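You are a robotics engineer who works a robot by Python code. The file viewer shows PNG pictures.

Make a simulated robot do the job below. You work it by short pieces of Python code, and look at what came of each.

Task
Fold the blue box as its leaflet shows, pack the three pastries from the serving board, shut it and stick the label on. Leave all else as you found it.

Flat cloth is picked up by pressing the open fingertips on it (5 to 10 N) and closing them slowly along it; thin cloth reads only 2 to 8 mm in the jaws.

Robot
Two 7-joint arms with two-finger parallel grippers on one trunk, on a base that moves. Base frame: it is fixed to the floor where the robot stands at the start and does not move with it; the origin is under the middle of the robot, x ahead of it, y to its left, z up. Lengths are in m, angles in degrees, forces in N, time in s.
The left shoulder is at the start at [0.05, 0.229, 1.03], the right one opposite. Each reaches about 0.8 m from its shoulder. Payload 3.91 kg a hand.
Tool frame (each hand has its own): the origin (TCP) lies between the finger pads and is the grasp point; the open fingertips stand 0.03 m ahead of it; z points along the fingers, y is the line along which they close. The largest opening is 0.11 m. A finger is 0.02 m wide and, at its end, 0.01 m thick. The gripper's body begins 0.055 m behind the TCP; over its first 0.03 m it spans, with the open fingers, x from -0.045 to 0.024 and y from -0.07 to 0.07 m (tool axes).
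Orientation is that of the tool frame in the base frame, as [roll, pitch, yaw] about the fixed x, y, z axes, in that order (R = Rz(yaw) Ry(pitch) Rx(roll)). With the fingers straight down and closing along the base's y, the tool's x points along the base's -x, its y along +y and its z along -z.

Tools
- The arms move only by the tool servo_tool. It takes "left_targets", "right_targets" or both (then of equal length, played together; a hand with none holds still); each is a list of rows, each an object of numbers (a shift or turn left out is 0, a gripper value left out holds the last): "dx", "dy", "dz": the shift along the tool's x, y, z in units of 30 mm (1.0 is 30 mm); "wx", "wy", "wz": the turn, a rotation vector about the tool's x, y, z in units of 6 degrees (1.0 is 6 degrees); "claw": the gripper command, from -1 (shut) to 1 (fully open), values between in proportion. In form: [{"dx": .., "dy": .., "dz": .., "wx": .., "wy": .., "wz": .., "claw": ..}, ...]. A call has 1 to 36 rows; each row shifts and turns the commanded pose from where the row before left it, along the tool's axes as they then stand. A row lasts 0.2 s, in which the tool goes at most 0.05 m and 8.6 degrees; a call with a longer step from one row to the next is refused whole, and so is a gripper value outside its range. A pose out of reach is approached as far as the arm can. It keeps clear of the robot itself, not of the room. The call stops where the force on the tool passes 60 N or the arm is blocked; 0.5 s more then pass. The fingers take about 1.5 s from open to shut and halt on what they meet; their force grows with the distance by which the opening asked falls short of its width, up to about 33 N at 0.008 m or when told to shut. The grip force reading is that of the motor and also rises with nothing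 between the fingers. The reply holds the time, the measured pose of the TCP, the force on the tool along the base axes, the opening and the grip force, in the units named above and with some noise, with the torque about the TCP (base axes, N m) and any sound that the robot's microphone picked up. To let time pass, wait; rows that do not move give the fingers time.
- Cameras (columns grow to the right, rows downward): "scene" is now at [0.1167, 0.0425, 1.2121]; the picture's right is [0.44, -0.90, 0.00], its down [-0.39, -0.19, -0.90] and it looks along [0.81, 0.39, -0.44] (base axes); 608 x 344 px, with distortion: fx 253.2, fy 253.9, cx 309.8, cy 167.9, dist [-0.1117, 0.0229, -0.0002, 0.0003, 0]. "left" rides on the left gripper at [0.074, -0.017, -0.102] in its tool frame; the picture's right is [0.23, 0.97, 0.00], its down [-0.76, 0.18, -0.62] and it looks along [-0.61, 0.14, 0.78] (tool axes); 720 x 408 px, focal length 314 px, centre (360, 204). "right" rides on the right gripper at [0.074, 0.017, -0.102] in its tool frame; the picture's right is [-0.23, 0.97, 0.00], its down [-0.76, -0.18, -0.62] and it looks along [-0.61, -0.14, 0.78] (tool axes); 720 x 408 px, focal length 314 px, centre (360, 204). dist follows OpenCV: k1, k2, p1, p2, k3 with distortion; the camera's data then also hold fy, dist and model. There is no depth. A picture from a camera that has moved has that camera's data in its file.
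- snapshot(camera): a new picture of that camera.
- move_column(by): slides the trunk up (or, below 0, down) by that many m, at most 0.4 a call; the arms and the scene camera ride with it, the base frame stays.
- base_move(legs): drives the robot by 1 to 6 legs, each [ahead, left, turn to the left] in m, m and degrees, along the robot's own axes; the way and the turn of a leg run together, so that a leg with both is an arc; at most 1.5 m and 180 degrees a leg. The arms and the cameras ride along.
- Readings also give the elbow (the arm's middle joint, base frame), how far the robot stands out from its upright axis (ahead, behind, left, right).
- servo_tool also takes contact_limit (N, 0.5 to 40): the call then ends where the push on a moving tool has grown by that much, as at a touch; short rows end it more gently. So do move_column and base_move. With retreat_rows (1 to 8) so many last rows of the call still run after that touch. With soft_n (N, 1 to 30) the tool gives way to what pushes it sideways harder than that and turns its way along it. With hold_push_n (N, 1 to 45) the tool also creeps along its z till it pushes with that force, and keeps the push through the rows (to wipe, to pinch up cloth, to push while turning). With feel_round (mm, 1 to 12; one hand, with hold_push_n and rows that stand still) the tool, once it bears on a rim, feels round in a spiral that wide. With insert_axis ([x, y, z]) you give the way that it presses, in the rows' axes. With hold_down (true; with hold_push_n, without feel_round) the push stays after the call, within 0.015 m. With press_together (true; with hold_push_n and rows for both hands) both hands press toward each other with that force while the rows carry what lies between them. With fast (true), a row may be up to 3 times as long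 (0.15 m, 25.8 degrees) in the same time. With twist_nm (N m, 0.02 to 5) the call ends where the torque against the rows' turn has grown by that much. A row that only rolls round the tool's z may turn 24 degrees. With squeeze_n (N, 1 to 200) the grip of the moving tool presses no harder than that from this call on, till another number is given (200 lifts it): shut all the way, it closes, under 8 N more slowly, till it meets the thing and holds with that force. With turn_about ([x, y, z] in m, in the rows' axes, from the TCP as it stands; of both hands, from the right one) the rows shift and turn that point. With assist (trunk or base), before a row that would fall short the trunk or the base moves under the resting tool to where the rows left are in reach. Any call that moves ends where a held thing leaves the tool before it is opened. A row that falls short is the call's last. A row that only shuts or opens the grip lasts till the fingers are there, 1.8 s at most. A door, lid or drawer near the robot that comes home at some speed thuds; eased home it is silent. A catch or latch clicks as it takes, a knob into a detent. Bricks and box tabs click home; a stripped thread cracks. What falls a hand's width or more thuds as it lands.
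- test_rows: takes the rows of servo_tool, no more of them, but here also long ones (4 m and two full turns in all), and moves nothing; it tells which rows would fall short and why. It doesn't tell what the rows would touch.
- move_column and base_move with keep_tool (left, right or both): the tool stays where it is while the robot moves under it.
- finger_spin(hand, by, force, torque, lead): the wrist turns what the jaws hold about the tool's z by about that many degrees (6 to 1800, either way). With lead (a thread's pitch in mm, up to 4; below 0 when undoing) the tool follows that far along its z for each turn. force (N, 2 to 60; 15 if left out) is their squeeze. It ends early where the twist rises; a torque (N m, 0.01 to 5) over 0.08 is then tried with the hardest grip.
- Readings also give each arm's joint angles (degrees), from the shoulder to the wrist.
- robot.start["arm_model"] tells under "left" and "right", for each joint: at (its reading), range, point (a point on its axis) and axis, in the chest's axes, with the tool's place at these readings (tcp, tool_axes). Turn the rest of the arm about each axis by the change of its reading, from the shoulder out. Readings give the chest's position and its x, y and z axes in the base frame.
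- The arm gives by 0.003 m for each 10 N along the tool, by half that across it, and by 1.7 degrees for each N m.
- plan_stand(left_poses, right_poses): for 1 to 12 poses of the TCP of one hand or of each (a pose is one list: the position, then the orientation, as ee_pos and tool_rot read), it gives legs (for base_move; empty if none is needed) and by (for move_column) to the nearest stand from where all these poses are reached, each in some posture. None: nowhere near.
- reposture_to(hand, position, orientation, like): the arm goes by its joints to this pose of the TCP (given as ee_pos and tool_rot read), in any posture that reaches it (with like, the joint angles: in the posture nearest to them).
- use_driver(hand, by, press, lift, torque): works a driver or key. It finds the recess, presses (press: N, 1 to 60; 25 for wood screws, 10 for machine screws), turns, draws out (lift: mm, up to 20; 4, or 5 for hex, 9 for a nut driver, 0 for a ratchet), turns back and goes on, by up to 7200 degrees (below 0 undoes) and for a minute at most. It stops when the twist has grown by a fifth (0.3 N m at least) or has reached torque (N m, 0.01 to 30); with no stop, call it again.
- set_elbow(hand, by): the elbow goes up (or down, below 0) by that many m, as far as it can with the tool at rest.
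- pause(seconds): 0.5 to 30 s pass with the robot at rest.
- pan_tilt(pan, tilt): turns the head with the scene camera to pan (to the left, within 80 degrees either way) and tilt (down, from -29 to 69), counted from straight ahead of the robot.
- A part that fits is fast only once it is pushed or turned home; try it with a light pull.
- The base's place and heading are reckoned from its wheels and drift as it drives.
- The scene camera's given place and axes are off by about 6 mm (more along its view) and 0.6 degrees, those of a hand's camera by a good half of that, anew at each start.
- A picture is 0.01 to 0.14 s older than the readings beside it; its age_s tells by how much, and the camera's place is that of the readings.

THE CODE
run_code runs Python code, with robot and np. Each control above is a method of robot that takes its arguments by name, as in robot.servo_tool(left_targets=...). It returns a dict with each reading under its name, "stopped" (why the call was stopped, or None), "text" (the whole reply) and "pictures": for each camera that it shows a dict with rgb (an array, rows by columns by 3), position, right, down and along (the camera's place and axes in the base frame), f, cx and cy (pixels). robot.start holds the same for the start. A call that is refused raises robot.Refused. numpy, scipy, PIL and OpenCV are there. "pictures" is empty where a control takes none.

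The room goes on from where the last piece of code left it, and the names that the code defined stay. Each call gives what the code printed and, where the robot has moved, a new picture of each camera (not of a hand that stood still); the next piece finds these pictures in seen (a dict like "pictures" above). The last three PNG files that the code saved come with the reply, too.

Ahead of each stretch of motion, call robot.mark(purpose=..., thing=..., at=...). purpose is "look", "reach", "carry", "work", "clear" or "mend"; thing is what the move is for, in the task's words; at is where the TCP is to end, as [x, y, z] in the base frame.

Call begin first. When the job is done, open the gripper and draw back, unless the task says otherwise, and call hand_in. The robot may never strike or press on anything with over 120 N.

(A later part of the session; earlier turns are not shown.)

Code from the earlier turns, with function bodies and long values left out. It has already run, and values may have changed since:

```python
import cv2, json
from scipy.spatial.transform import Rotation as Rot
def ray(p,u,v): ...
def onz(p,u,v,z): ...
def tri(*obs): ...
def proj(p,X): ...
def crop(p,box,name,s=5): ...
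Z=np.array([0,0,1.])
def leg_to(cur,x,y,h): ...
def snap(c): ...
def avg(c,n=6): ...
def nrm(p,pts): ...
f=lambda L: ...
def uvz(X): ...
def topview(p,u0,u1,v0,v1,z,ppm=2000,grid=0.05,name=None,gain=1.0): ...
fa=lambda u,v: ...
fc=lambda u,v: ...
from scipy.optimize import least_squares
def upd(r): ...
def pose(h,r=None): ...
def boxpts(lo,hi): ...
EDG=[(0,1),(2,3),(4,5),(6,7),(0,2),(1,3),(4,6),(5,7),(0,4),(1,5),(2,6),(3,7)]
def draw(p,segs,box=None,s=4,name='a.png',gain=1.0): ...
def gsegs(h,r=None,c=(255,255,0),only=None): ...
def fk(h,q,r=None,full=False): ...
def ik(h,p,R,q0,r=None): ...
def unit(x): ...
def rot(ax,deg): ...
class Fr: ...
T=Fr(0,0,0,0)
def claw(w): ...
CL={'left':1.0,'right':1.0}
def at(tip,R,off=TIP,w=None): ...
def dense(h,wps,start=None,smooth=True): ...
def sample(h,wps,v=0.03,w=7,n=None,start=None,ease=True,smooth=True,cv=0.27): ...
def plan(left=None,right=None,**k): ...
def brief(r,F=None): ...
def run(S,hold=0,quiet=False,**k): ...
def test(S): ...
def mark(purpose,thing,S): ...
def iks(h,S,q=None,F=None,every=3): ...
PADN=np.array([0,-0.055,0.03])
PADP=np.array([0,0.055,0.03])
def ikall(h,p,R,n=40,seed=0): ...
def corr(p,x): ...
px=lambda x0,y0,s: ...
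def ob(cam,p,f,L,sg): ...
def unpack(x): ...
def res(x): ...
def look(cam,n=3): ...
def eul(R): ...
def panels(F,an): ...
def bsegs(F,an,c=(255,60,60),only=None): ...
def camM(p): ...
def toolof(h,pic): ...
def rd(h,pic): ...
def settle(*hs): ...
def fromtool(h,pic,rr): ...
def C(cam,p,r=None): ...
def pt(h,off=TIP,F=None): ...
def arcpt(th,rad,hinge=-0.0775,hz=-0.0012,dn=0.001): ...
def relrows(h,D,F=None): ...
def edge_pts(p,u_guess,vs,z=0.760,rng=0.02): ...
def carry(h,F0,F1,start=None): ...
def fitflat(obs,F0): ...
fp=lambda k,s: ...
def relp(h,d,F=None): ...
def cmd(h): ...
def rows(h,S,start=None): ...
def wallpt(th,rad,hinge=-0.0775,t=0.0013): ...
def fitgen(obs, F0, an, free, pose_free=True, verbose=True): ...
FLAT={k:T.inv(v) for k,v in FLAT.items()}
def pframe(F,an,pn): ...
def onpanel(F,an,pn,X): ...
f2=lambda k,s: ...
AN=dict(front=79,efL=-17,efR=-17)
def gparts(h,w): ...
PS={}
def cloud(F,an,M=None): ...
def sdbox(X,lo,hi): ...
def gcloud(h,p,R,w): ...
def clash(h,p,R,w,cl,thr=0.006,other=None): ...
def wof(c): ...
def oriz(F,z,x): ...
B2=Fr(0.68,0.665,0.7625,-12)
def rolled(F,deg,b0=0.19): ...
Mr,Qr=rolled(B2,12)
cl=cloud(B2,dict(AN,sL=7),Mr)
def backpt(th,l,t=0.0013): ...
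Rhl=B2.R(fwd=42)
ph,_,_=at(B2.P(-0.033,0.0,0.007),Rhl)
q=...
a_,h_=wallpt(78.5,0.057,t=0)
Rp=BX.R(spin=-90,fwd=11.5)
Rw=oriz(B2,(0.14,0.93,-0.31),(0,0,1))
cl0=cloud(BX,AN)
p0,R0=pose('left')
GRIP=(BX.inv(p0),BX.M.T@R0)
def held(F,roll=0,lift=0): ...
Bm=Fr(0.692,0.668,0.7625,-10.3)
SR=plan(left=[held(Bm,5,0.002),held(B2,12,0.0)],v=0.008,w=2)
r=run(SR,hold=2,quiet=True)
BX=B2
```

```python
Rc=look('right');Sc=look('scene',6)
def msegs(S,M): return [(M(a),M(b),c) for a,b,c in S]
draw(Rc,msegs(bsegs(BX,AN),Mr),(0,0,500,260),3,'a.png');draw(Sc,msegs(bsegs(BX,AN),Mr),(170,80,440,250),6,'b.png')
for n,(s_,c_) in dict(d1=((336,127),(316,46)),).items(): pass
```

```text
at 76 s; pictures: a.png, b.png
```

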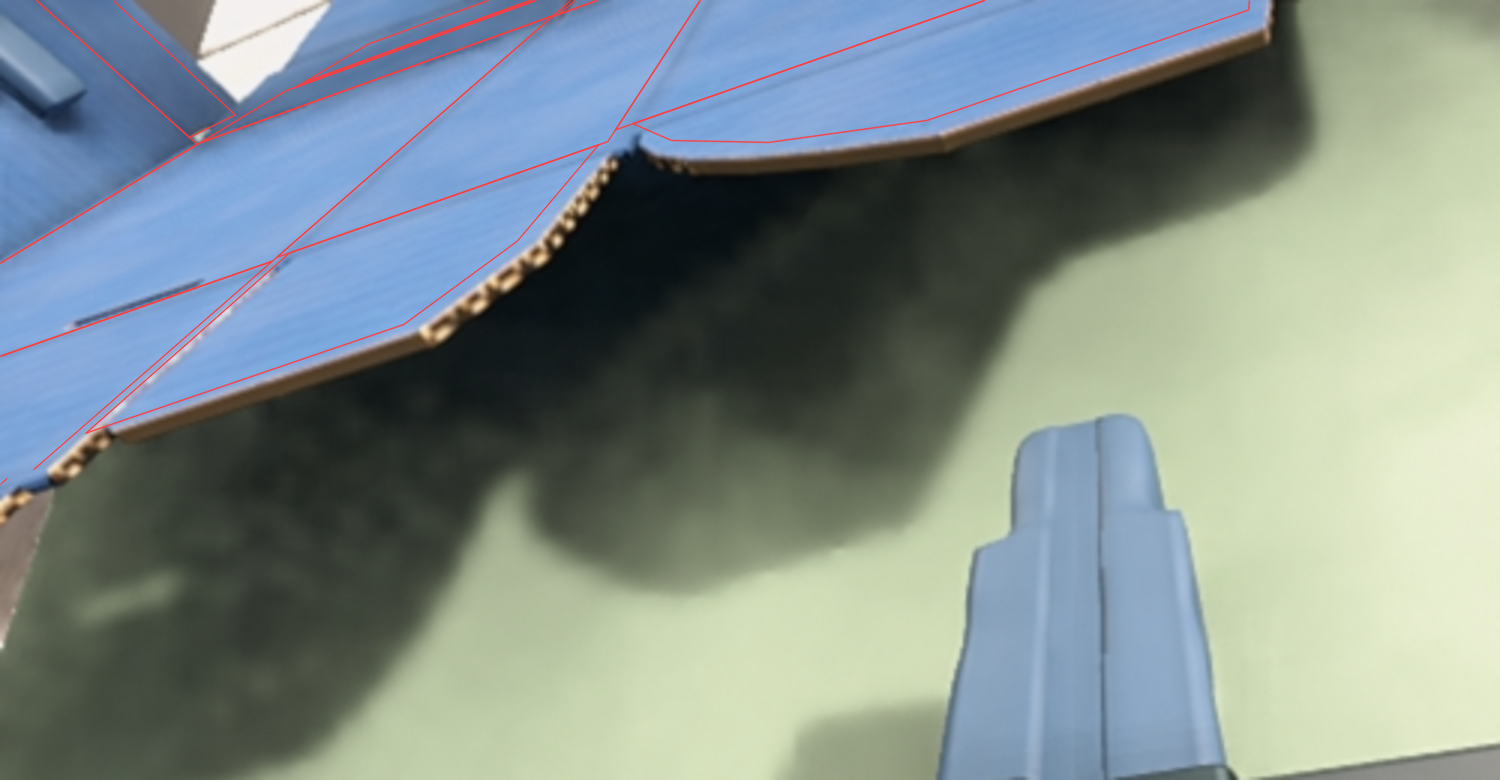

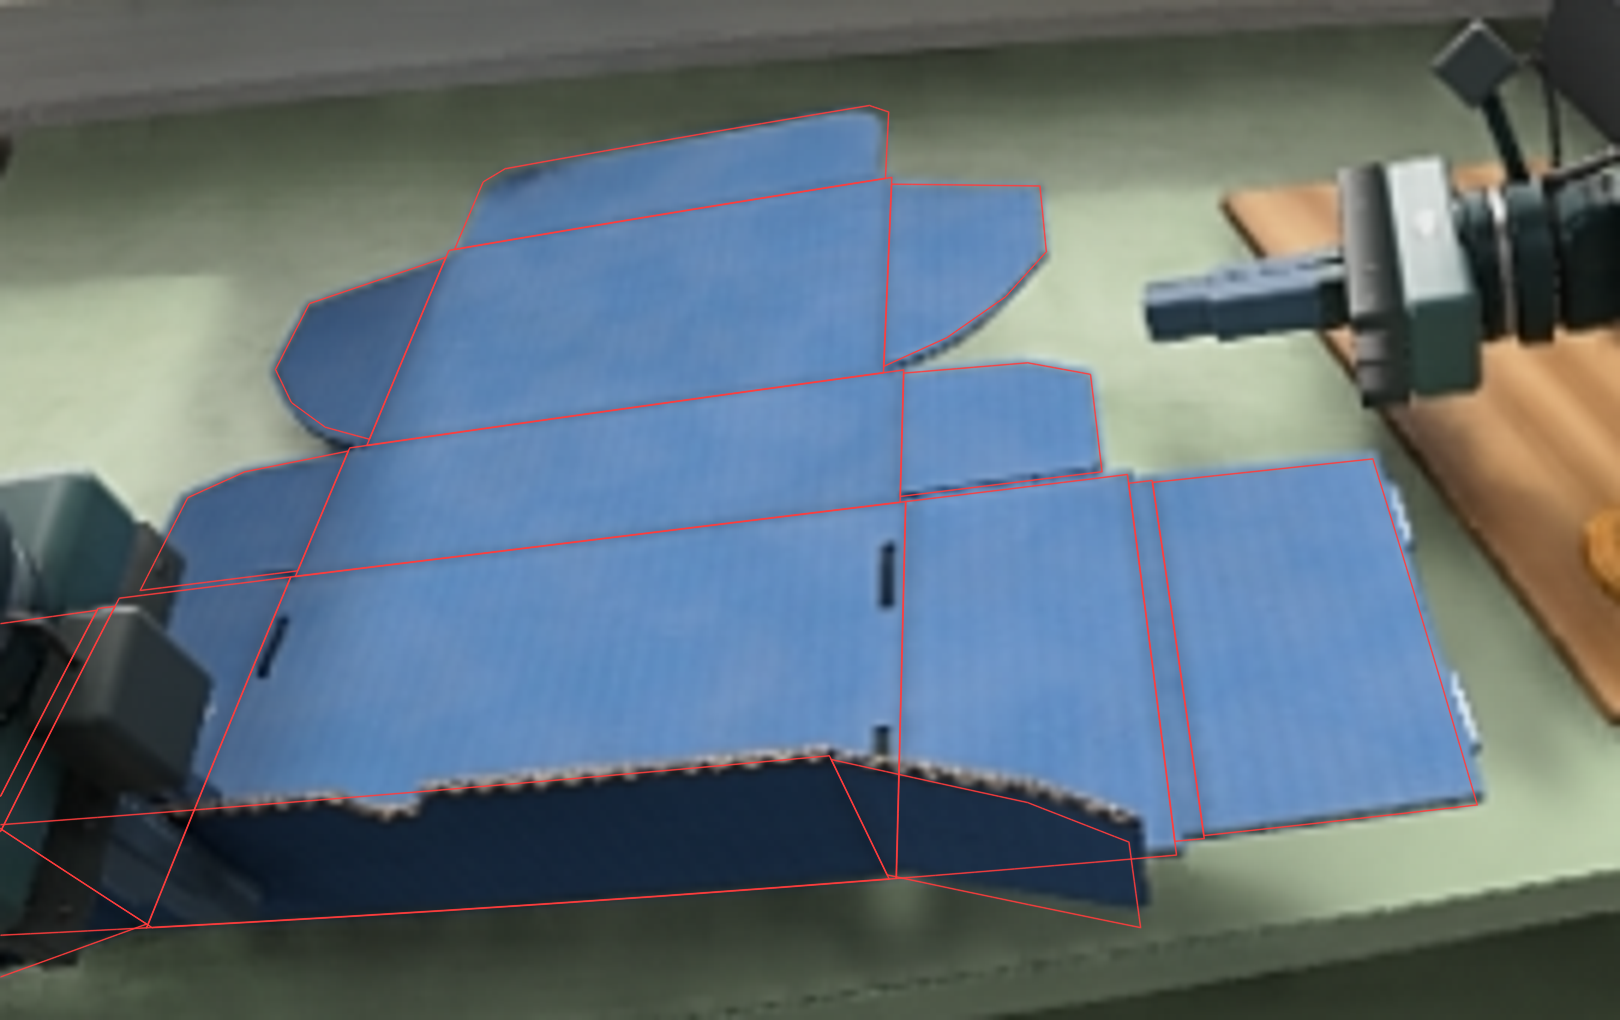

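```python
Rw=oriz(B2,(0.12,0.98,-0.155),(0,0,1))
SR=plan(right=[at(B2.P(0.222,-0.102,0.040),Rw)],v=0.025)
cl=cloud(B2,AN,Mr);p,R,c=SR['right'][-1];print(clash('right',p,R,0,cl,0.012))
mark('reach','blue box, lid',SR)
r=run(SR,quiet=True);print(r['stopped'],pt('right'),r['right_ft_force'])
def pitched(F,deg):
    o=F.P(-0.0775,0,-0.002);Q=rot(F.b,-deg);return (lambda X:(X-o)@Q.T+o),Q
def held2(F,roll,pitch,lift=0):
    M1,Q1=pitched(F,pitch);M2,Q2=rolled(F,roll);return (M2(M1(F.P(GRIP[0])))+lift*Z,Q2@Q1@F.M@GRIP[1],None)
SR=plan(left=[held2(B2,6,4.5,0.001),held2(B2,0,9,0.0015)],v=0.008,w=2.5)
mark('carry','blue box',SR)
r=run(SR,hold=2)
```

```text
{'tip/lid': 9, 'tip/dR': 9, 'fin/dR': 10, 'carr/dR': 5, 'motor/table': 9}
None [ 0.2214 -0.1006  0.0409] [-0.1, 0.4, 0.2]
stopped: None clock 79.2
   left_mean force [-0.13, 0.37, 0.39]
   right_mean force [-0.44, -0.13, -0.7]
   left joints allow a turn about the tool's z of [170.0, -200.0]
  left tip [-0.084   0.0713  0.0246] z [ 0.35  0.   -0.94] F [ 0.1 -0.   0.1] w 0.0026 g 32.7 q [75.0, 44.3, -83.1, 136.7, 60.0, -91.7, -11.0]
  right tip [ 0.2213 -0.1019  0.0415] z [ 0.12  0.98 -0.15] F [ 1.4 -0.4 -1. ] w 0.0 g 24.4 q [65.3, 35.9, -80.1, 55.3, -13.1, 52.0, -102.5]
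at 79 s; pictures: scene, right, left
```

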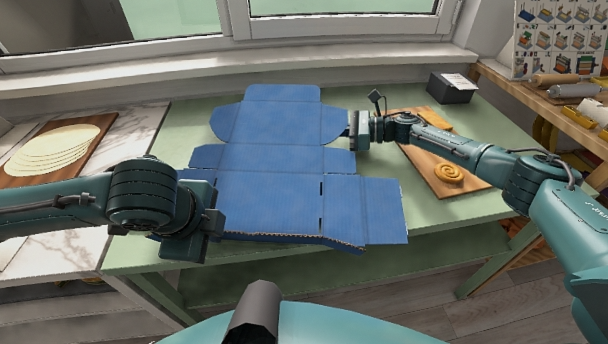

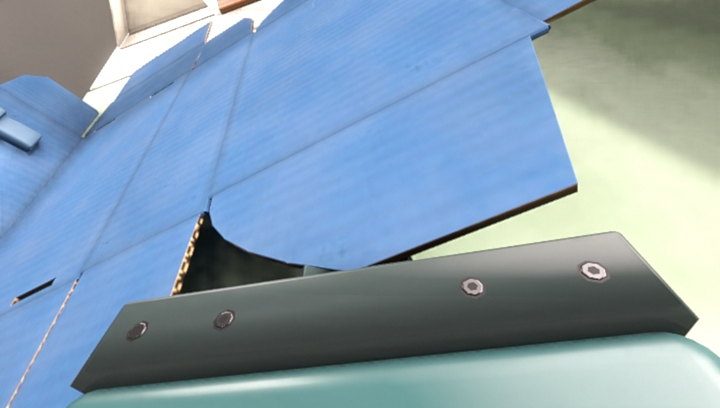

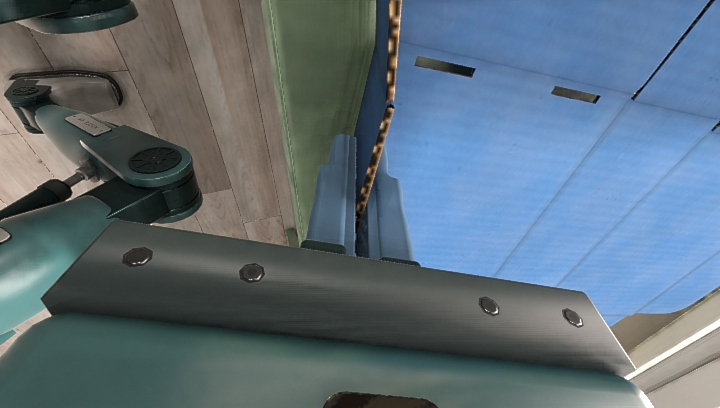

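```python
Mp,Qp=pitched(B2,9);clp=cloud(B2,AN,Mp)
p0,R0=pose('left');Rh=B2.R(fwd=30)
SR=plan(left=[(p0-R0[:,2]*0.004,R0,0.02),(p0-R0[:,2]*0.05,R0,0.035),at(B2.P(-0.075,0.045,0.098),B2.R(spin=-62,fwd=22),w=0.06),at(B2.P(-0.04,0.012,0.07),B2.R(spin=-12,fwd=27),w=0.10),at(B2.P(-0.026,0.0,0.024),Rh,w=0.11)],v=0.022,w=8)
for i,(p,R,c) in enumerate(SR['left']):
    o=clash('left',p,R,wof(c),clp,0.005)
    if o: print(i,o)
print(len(SR['left']));test(SR)
p,R,_=at(B2.P(-0.026,0,0.005),Rh);print(clash('left',p,R,0.11,cloud(B2,AN),0.008))
```

```text
0 {'fin/front': -3, 'tip/front': -3}
1 {'tip/front': 4, 'fin/front': 4}
18
every row is in reach
{'tip/bottom': 1, 'tip/table': 2, 'carr/front': 2, 'body/front': -2}
at 79 s; pictures: scene
```

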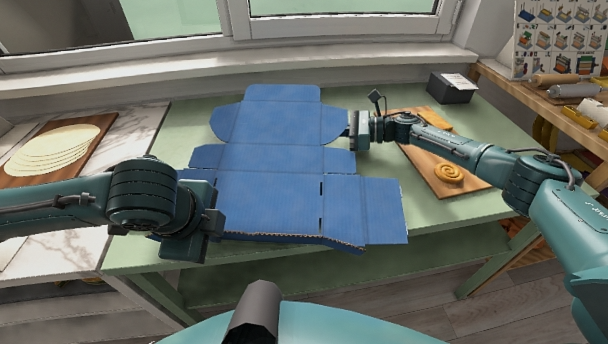

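```python
robot.mark(purpose='clear',thing='blue box, front wall',at=[float(v) for v in p0])
r=upd(robot.servo_tool(left_targets=[dict(claw=claw(0.025))]));CL['left']=claw(0.025)
p0,R0=pose('left')
SR=plan(left=[(p0-R0[:,2]*0.05,R0,0.04),at(B2.P(-0.075,0.045,0.098),B2.R(spin=-62,fwd=22),w=0.065),at(B2.P(-0.04,0.012,0.07),B2.R(spin=-12,fwd=27),w=0.10),at(B2.P(-0.022,0.0,0.026),Rh,w=0.11)],v=0.024,w=8)
mark('reach','blue box',SR)
r=run(SR)
Sc=look('scene',4);draw(Sc,msegs(bsegs(BX,AN),Mp),(130,70,440,270),5,'a.png')
```

```text
stopped: None clock 83.8
   left joints allow a turn about the tool's z of [300.0, -120.0]
  left tip [-0.0218  0.0015  0.0363] z [ 0.52 -0.02 -0.85] F [-5.5  8.7 22.6] w 0.1073 g 0.1 q [66.9, 27.6, -77.1, 127.2, 43.2, -97.7, 78.8]
  right tip [ 0.2201 -0.101   0.042 ] z [ 0.12  0.98 -0.15] F [ 4.  -0.8 -1. ] w 0.0 g 24.2 q [65.2, 35.5, -80.0, 54.2, -13.0, 52.9, -102.8]
at 84 s; pictures: scene, left, a.png
```

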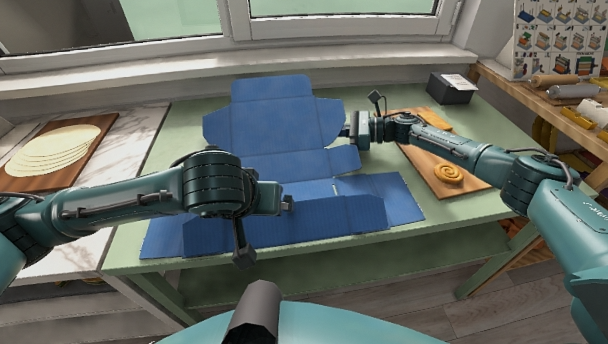

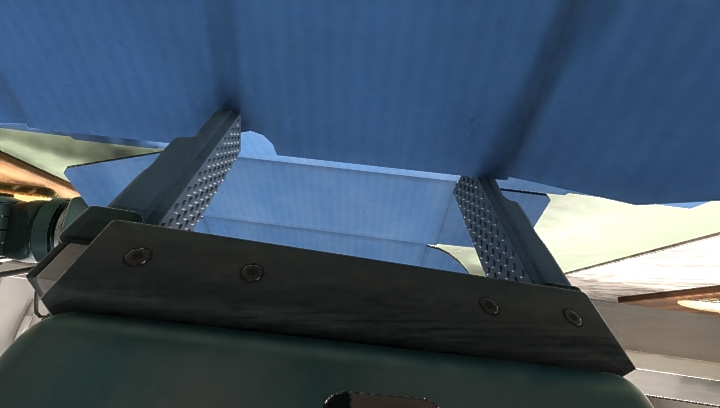

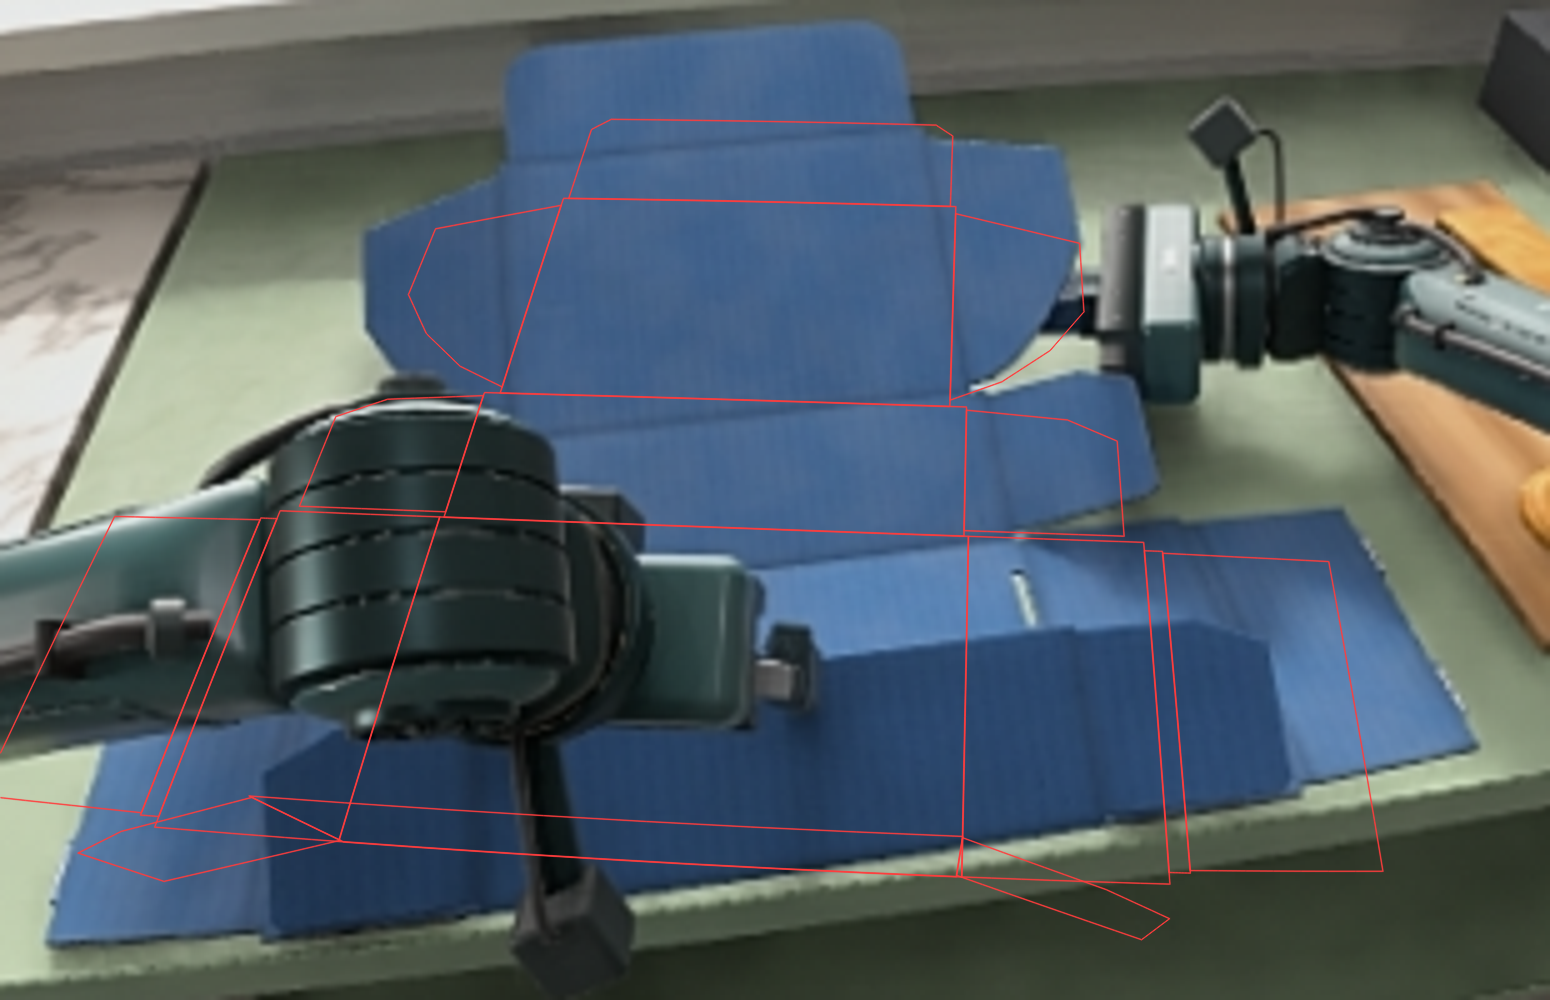

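```python
g5=px(130,70,5)
obs=[(Sc,None,f2('if',-1),g5(1477,745)),(Sc,None,f2('ib',-1),g5(1341,509)),(Sc,None,f2('if',1),g5(47,942)),(Sc,None,f2('B',-1),g5(1019,537)),(Sc,None,f2('s4',-1),g5(1018,571)),(Sc,None,f2('wf',1),g5(263,940)),
(Sc,'dL',f2('d1',1),g5(364,327)),(Sc,'dL',f2('d2',1),g5(364,233)),(Sc,'dR',f2('d2',-1),g5(1061,149)),(Sc,'lid',(0.299,0.11),g5(497,163)),(Sc,'lid',(0.299,-0.11),g5(926,128)),(Sc,'back',(0.153,-0.118),g5(989,392)),(Sc,'ebR',f2('b1',-1),g5(1132,377)),
(Sc,'front',(-0.1545,-0.118),g5(1074,626)),(Sc,'efR',f2('e1',-1),g5(1270,645)),(Sc,'efL',f2('e1',1),g5(264,772))]
BX,AN=fitgen(obs,Fr(0.675,0.66,0.7625,-1),dict(front=148,back=30),['front','back','lid','dR','ebR','efR','efL'])
print(pt('left',PADN),pt('left',PADP),pt('right'))
draw(Sc,bsegs(BX,AN),(130,70,440,270),5,'a.png');draw(look('left'),bsegs(BX,AN),None,2,'b.png');draw(look('right'),bsegs(BX,AN),None,2,'c.png')
print(r['text'])
```

```text
[0.6698 0.6233 0.1636] {'front': 141.7, 'back': 25.3, 'lid': 6.6, 'dR': 14.1, 'ebR': 33.8, 'efR': -27.0, 'efL': -6.6} rms 0.41
[-0.0226 -0.0059  0.0373] [0.0013 0.1014 0.0352] [ 0.2042 -0.1035  0.042 ]
clock: 83.8
left_ee_pos: [0.8146, 0.4543, 0.8244]
left_tool_rot: [-178.7, 31.3, 151.1]
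left_ft_force: [-0.5, 10.3, 22.6]
left_torque: [-0.53, 0.15, -0.47]
left_width: 0.1073
left_grasp_force: 0.1
left_joint angles: [66.9, 27.6, -77.1, 127.2, 43.2, -97.7, 78.8]
left_elbow: [0.8335, 0.7789, 0.9218]
right_ee_pos: [0.9717, 0.2146, 0.809]
right_tool_rot: [-180.0, -81.3, 54.1]
right_ft_force: [3.1, -2.7, -1.0]
right_torque: [0.07, -0.01, 0.19]
right_width: 0.0
right_grasp_force: 24.2
right_joint angles: [65.2, 35.5, -80.0, 54.2, -13.0, 52.9, -102.8]
right_elbow: [0.5766, 0.078, 0.9226]
left joints allow a turn about the tool's z of: [300.0, -120.0]
trunk travel left (down, up): [-0.248, 0.255]
robot x, y, heading: [0.4227, 0.5422, -18.3]
stands out: [0.663, 0.295, 0.417, 0.454]
chest position: [0.4228, 0.5435, 1.0299]
chest axes: [[0.9484, -0.3172, 0.0013], [0.3172, 0.9484, -0.0006], [-0.0011, 0.0009, 1.0]]
head pan, tilt: [-8.1, 43.9]
at 86 s; pictures: a.png, b.png, c.png
```

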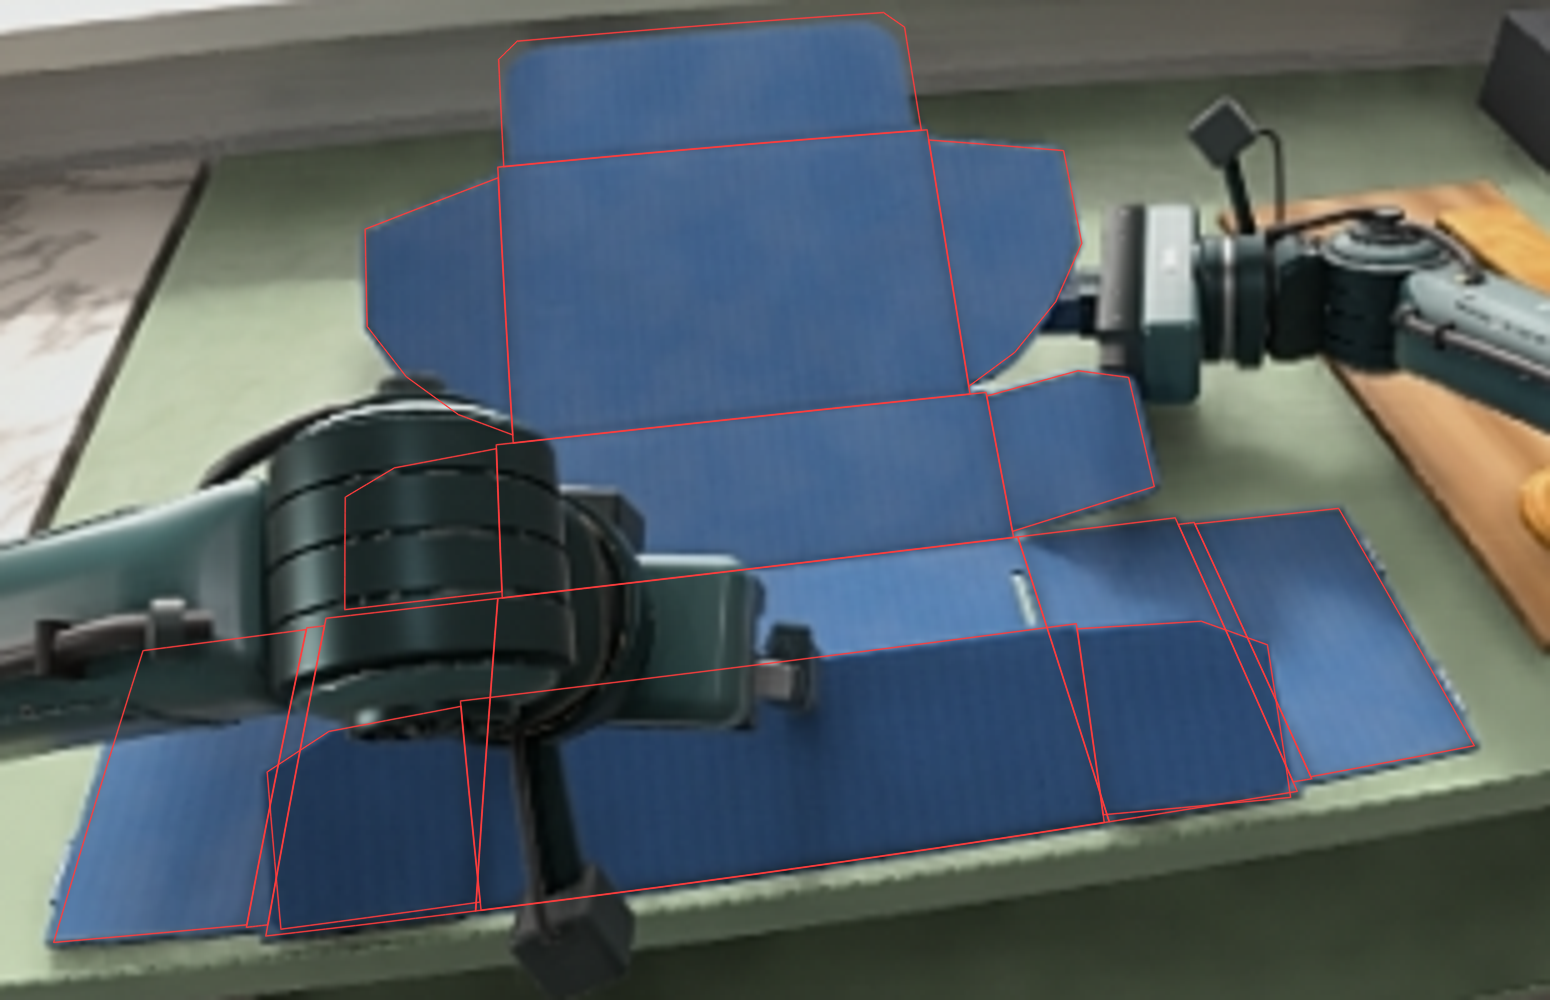

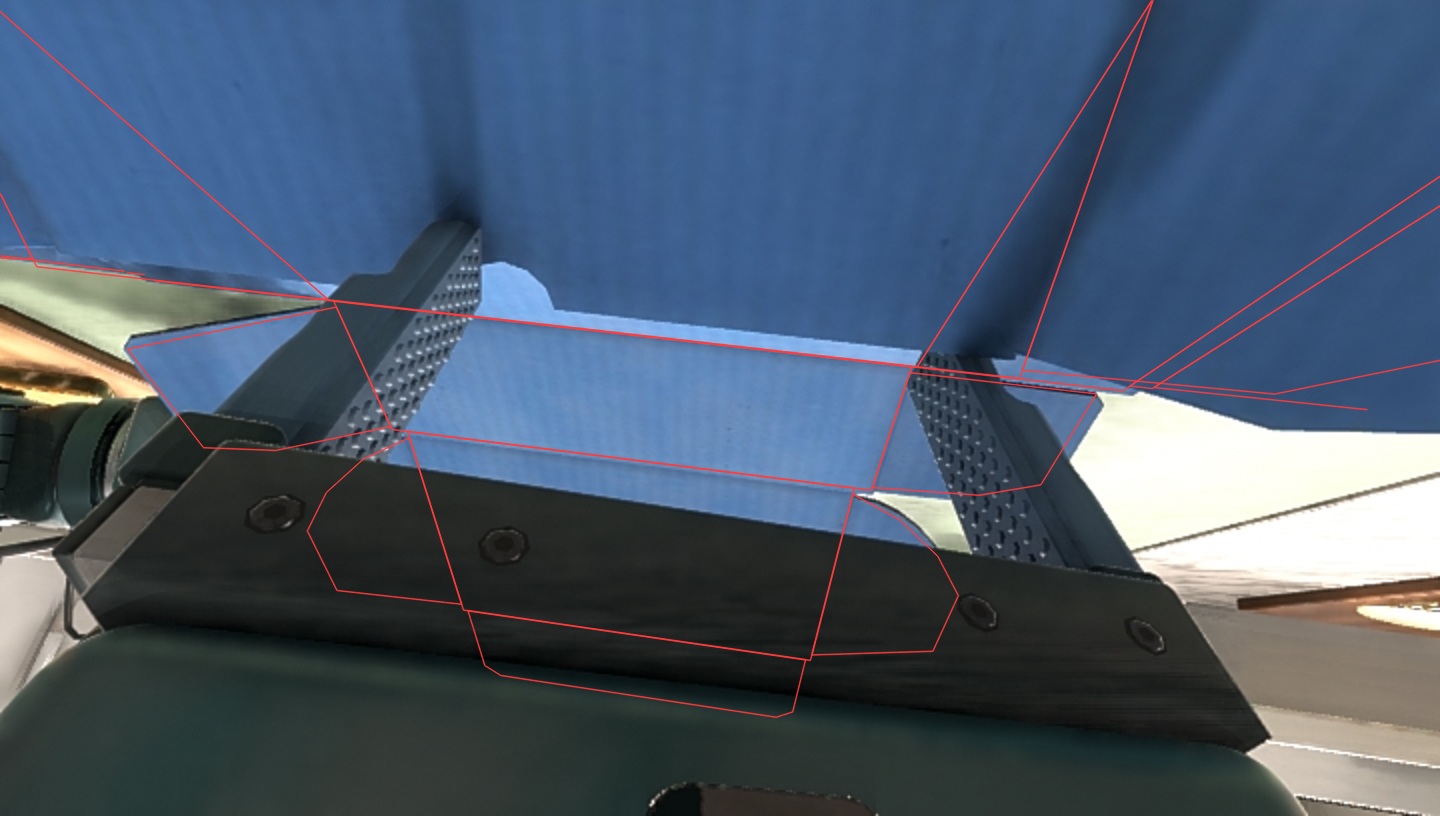

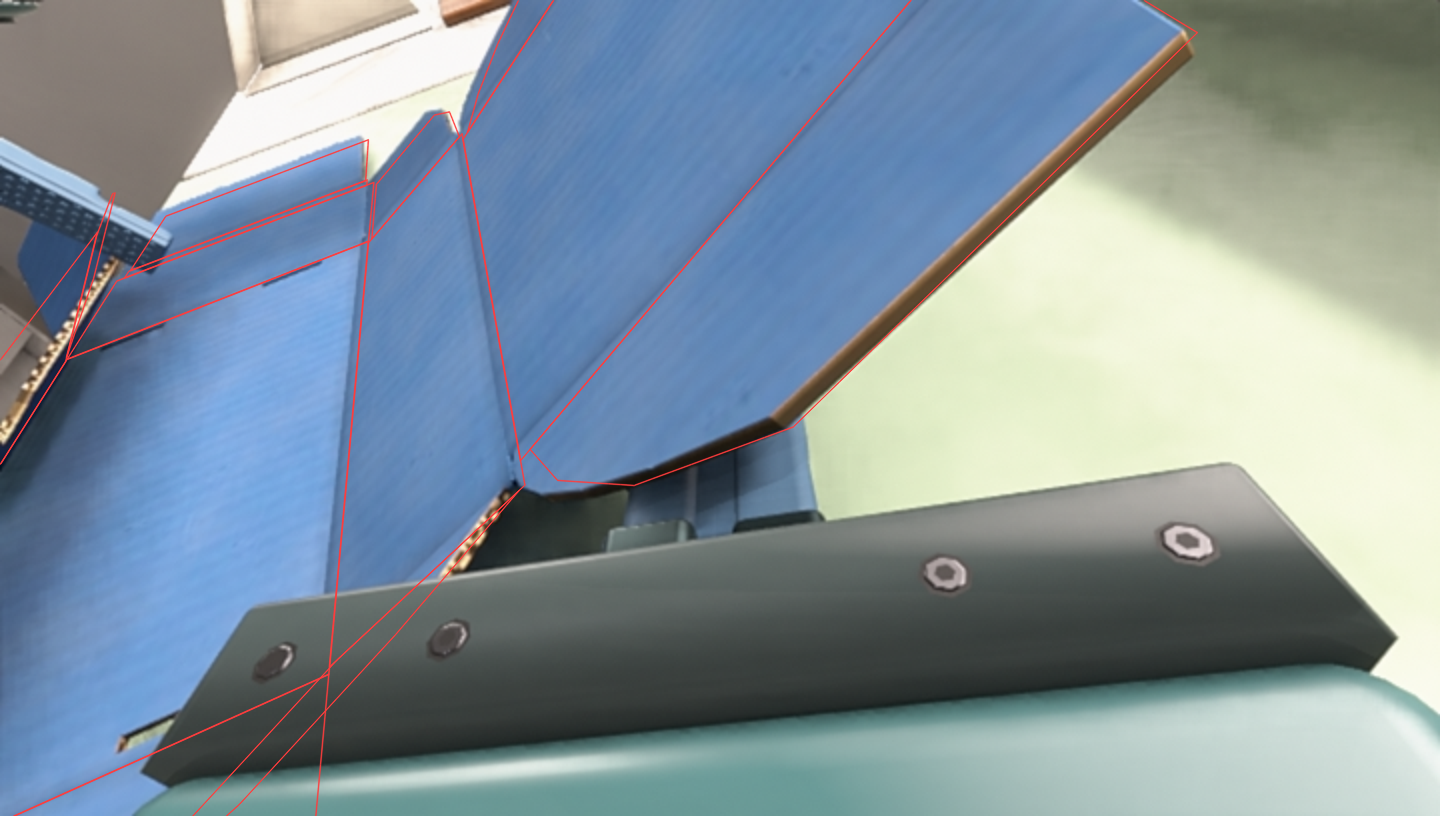

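```python
Rh=BX.R(fwd=30)
p0,R0=pose('left')
SR=plan(left=[(p0+BX.M@[-0.004,0.004,0.02],R0,None),at(BX.P(-0.018,0.03,0.082),Rh)],v=0.012,w=4)
mark('mend','blue box, front wall',SR)
r=run(SR,hold=3)
Sc=look('scene',4);draw(Sc,bsegs(BX,dict(AN,front=79)),(130,70,440,270),5,'a.png')
```

```text
stopped: None clock 87.5
   left_mean force [0.12, 0.06, 0.12]
   right_mean force [0.33, -0.05, -0.04]
   left joints allow a turn about the tool's z of [280.0, -80.0]
  left tip [-0.0206  0.0304  0.0795] z [ 0.49  0.03 -0.87] F [ 0.3 -0.3  0. ] w 0.1087 g 0.2 q [81.3, 17.5, -81.3, 122.2, 57.0, -107.1, 98.8]
  right tip [ 0.2045 -0.103   0.0414] z [ 0.32  0.93 -0.15] F [ 0.3 -0.  -0.9] w 0.0 g 24.6 q [65.3, 35.8, -80.1, 55.2, -13.1, 52.0, -102.4]
at 88 s; pictures: scene, left, a.png
```

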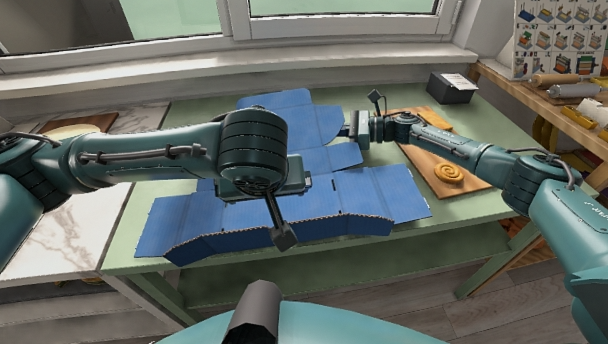

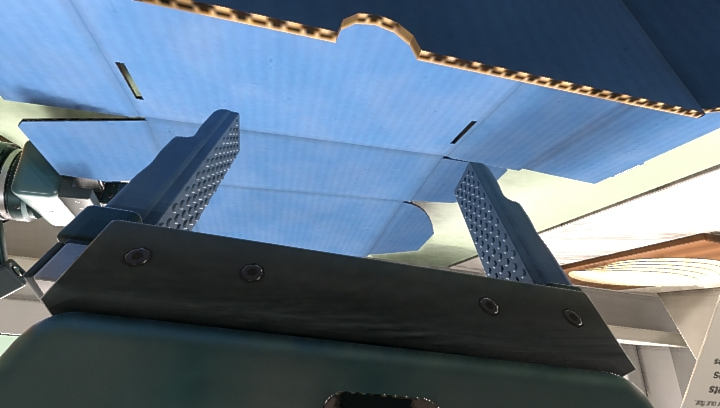

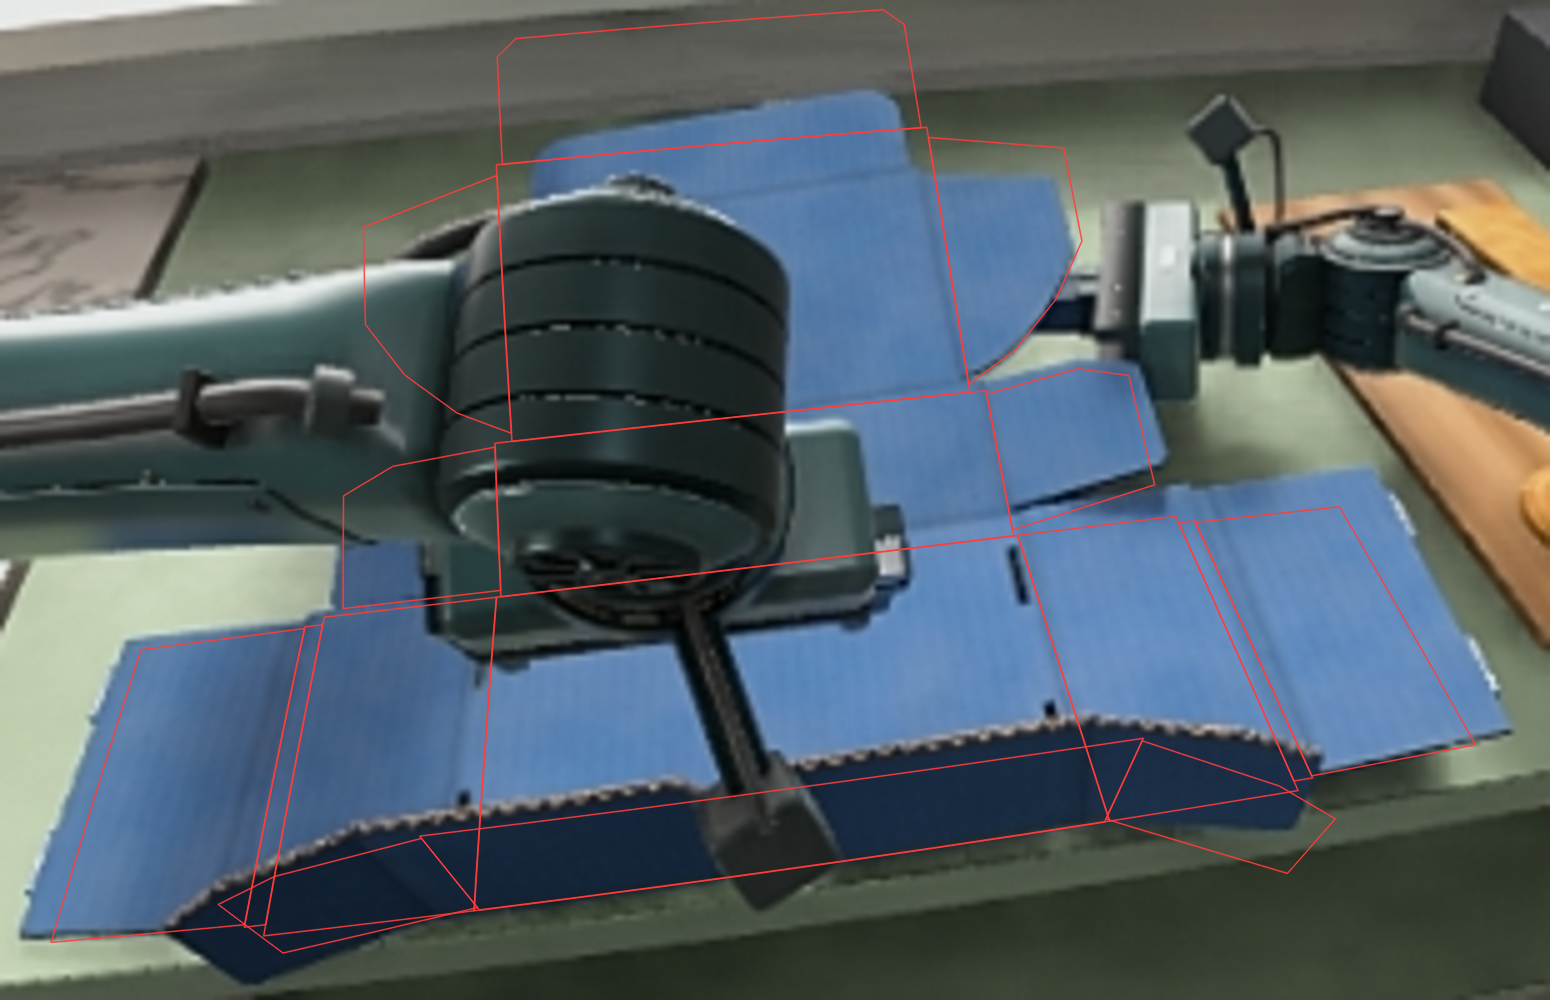

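```python
def Fr6(y):
    F=Fr(y[0],y[1],0.7625+y[3],y[2]);F.M=F.M@rot([0,1,0],-y[4])@rot([1,0,0],-y[5]);F.a,F.b=F.M[:,0],F.M[:,1];return F
def fit6(obs,F0,an,free,y0=(0.01,4,4)):
    def f(y):
        F=Fr6(y);a2=dict(an,**dict(zip(free,y[6:])));R_=[]
        for p,pn,X,uv in obs: R_+=list(proj(p,onpanel(F,a2,pn,X))[0]-uv)
        return np.array(R_)
    s=least_squares(f,[F0.u,F0.v,F0.ang,*y0]+[an.get(k,0) for k in free],x_scale=[.01,.01,1,.01,1,1]+[3]*len(free))
    a2=dict(an,**{k:float(round(v,1)) for k,v in zip(free,s.x[6:])})
    print(s.x[:6],{k:a2[k] for k in free},'rms',np.sqrt(np.mean(s.fun**2)).round(2));return Fr6(s.x),a2
L=look('left');i1=lambda u,v:(u,v)
obs=[(Sc,None,f2('if',-1),g5(1512,730)),(Sc,None,f2('ib',-1),g5(1371,467)),(Sc,None,f2('if',1),g5(20,935)),(Sc,None,f2('ib',1),g5(126,640)),(Sc,None,f2('s4',-1),g5(1012,545)),(Sc,None,f2('s3',-1),g5(1024,604)),(Sc,None,f2('B',-1),g5(1010,512)),
(L,None,f2('s3',-1),(119,62)),(L,None,f2('s4',-1),(141,99)),(L,None,f2('s3',1),(475,121)),(L,None,f2('s4',1),(453,143)),(L,None,f2('ib',1),(594,183)),
(L,'front',(-0.1545,-0.0117),(336,41)),(L,'front',(-0.1545,0.0117),(418,58)),(L,'front',(-0.1545,0.118),(699,116)),(Sc,'front',(-0.1545,-0.118),g5(1097,716)),(Sc,'front',(-0.1545,0.118),g5(358,824)),
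(Sc,'efR',f2('e1',-1),g5(1320,752)),(Sc,'efL',f2('e1',1),g5(166,925)),(Sc,'ebR',f2('b1',-1),g5(1137,362)),(L,'ebR',f2('b1',-1),(62,172)),(Sc,'lid',(0.299,-0.11),g5(918,168)),(L,'back',(0.153,0.118),(413,201)),(Sc,'dR',f2('d2',-1),g5(1054,179))]
B6,AN=fit6(obs,BX,dict(AN,front=85),['front','back','lid','efR','efL','ebR','dR'])
draw(L,bsegs(B6,AN),None,2,'b.png')
```

```text
[ 0.6608  0.6342 -2.2807  0.0178  1.9963  5.5894] {'front': 86.3, 'back': 5.5, 'lid': 8.3, 'efR': -13.5, 'efL': -13.9, 'ebR': 13.6, 'dR': 4.1} rms 1.75
at 88 s; pictures: b.png
```

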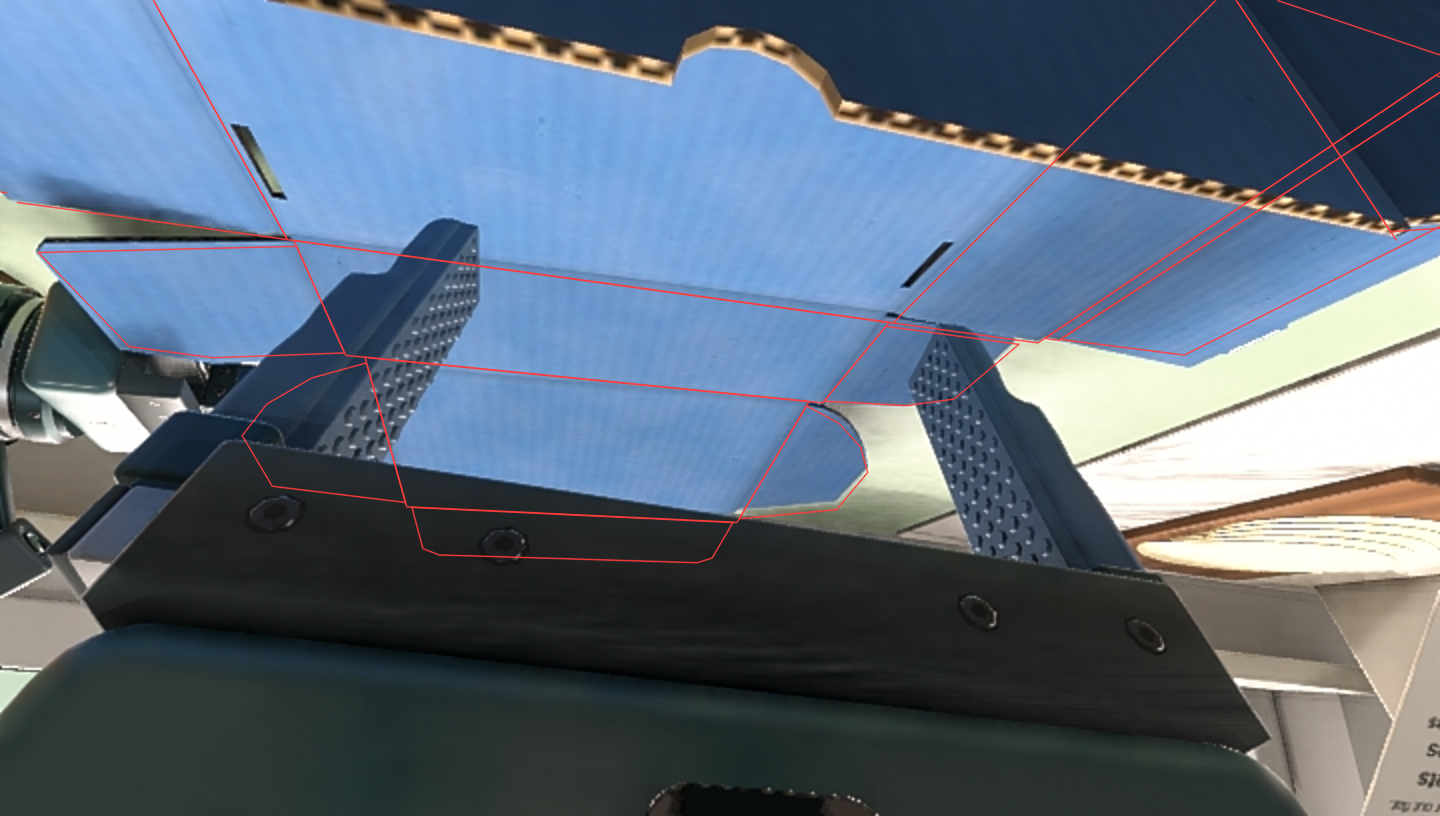

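```python
BX=Fr(0.662,0.632,0.7625,-1.8);Rh=BX.R(fwd=31)
SR=plan(left=[at(BX.P(-0.015,0.012,0.04),Rh),at(BX.P(-0.015,0.010,0.009),Rh)],v=0.016)
mark('reach','blue box',SR)
r=run(SR,quiet=True);print(r['stopped'],pt('left'),r['left_ft_force'])
def press(h,N,n=5,hold=True,ax=-Z):
    _,R=pose(h);r=upd(robot.servo_tool(**{h+'_targets':[dict(claw=CL[h])]*n},hold_push_n=N,insert_axis=[float(v) for v in R.T@ax],hold_down=hold));return r
r=press('left',26,6);brief(r)
Sc=look('scene',4);L=look('left');Rc=look('right');draw(Sc,bsegs(BX,dict(AN,back=22)),(130,70,440,270),5,'a.png')
```

```text
None [-0.0146  0.0107  0.0112] [1.3, -0.7, 4.8]
stopped: None clock 90.6
   left_mean force [1.29, 3.06, 19.27]
   left_still pressing with 26
   right_mean force [0.02, -0.6, -2.68]
   left joints allow a turn about the tool's z of [310.0, -110.0]
  left tip [-0.0135  0.0098  0.0051] z [ 0.53 -0.   -0.85] F [-0.5  4.4 24.9] w 0.1081 g 0.1 q [77.1, 17.9, -94.2, 121.5, 44.3, -96.6, 101.8]
  right tip [ 0.2166 -0.1064  0.0414] z [ 0.29  0.94 -0.15] F [ 0.1 -1.5 -2.2] w 0.0 g 24.5 q [65.0, 35.5, -80.0, 54.6, -13.0, 52.3, -102.9]
at 91 s; pictures: scene, left, a.png
```

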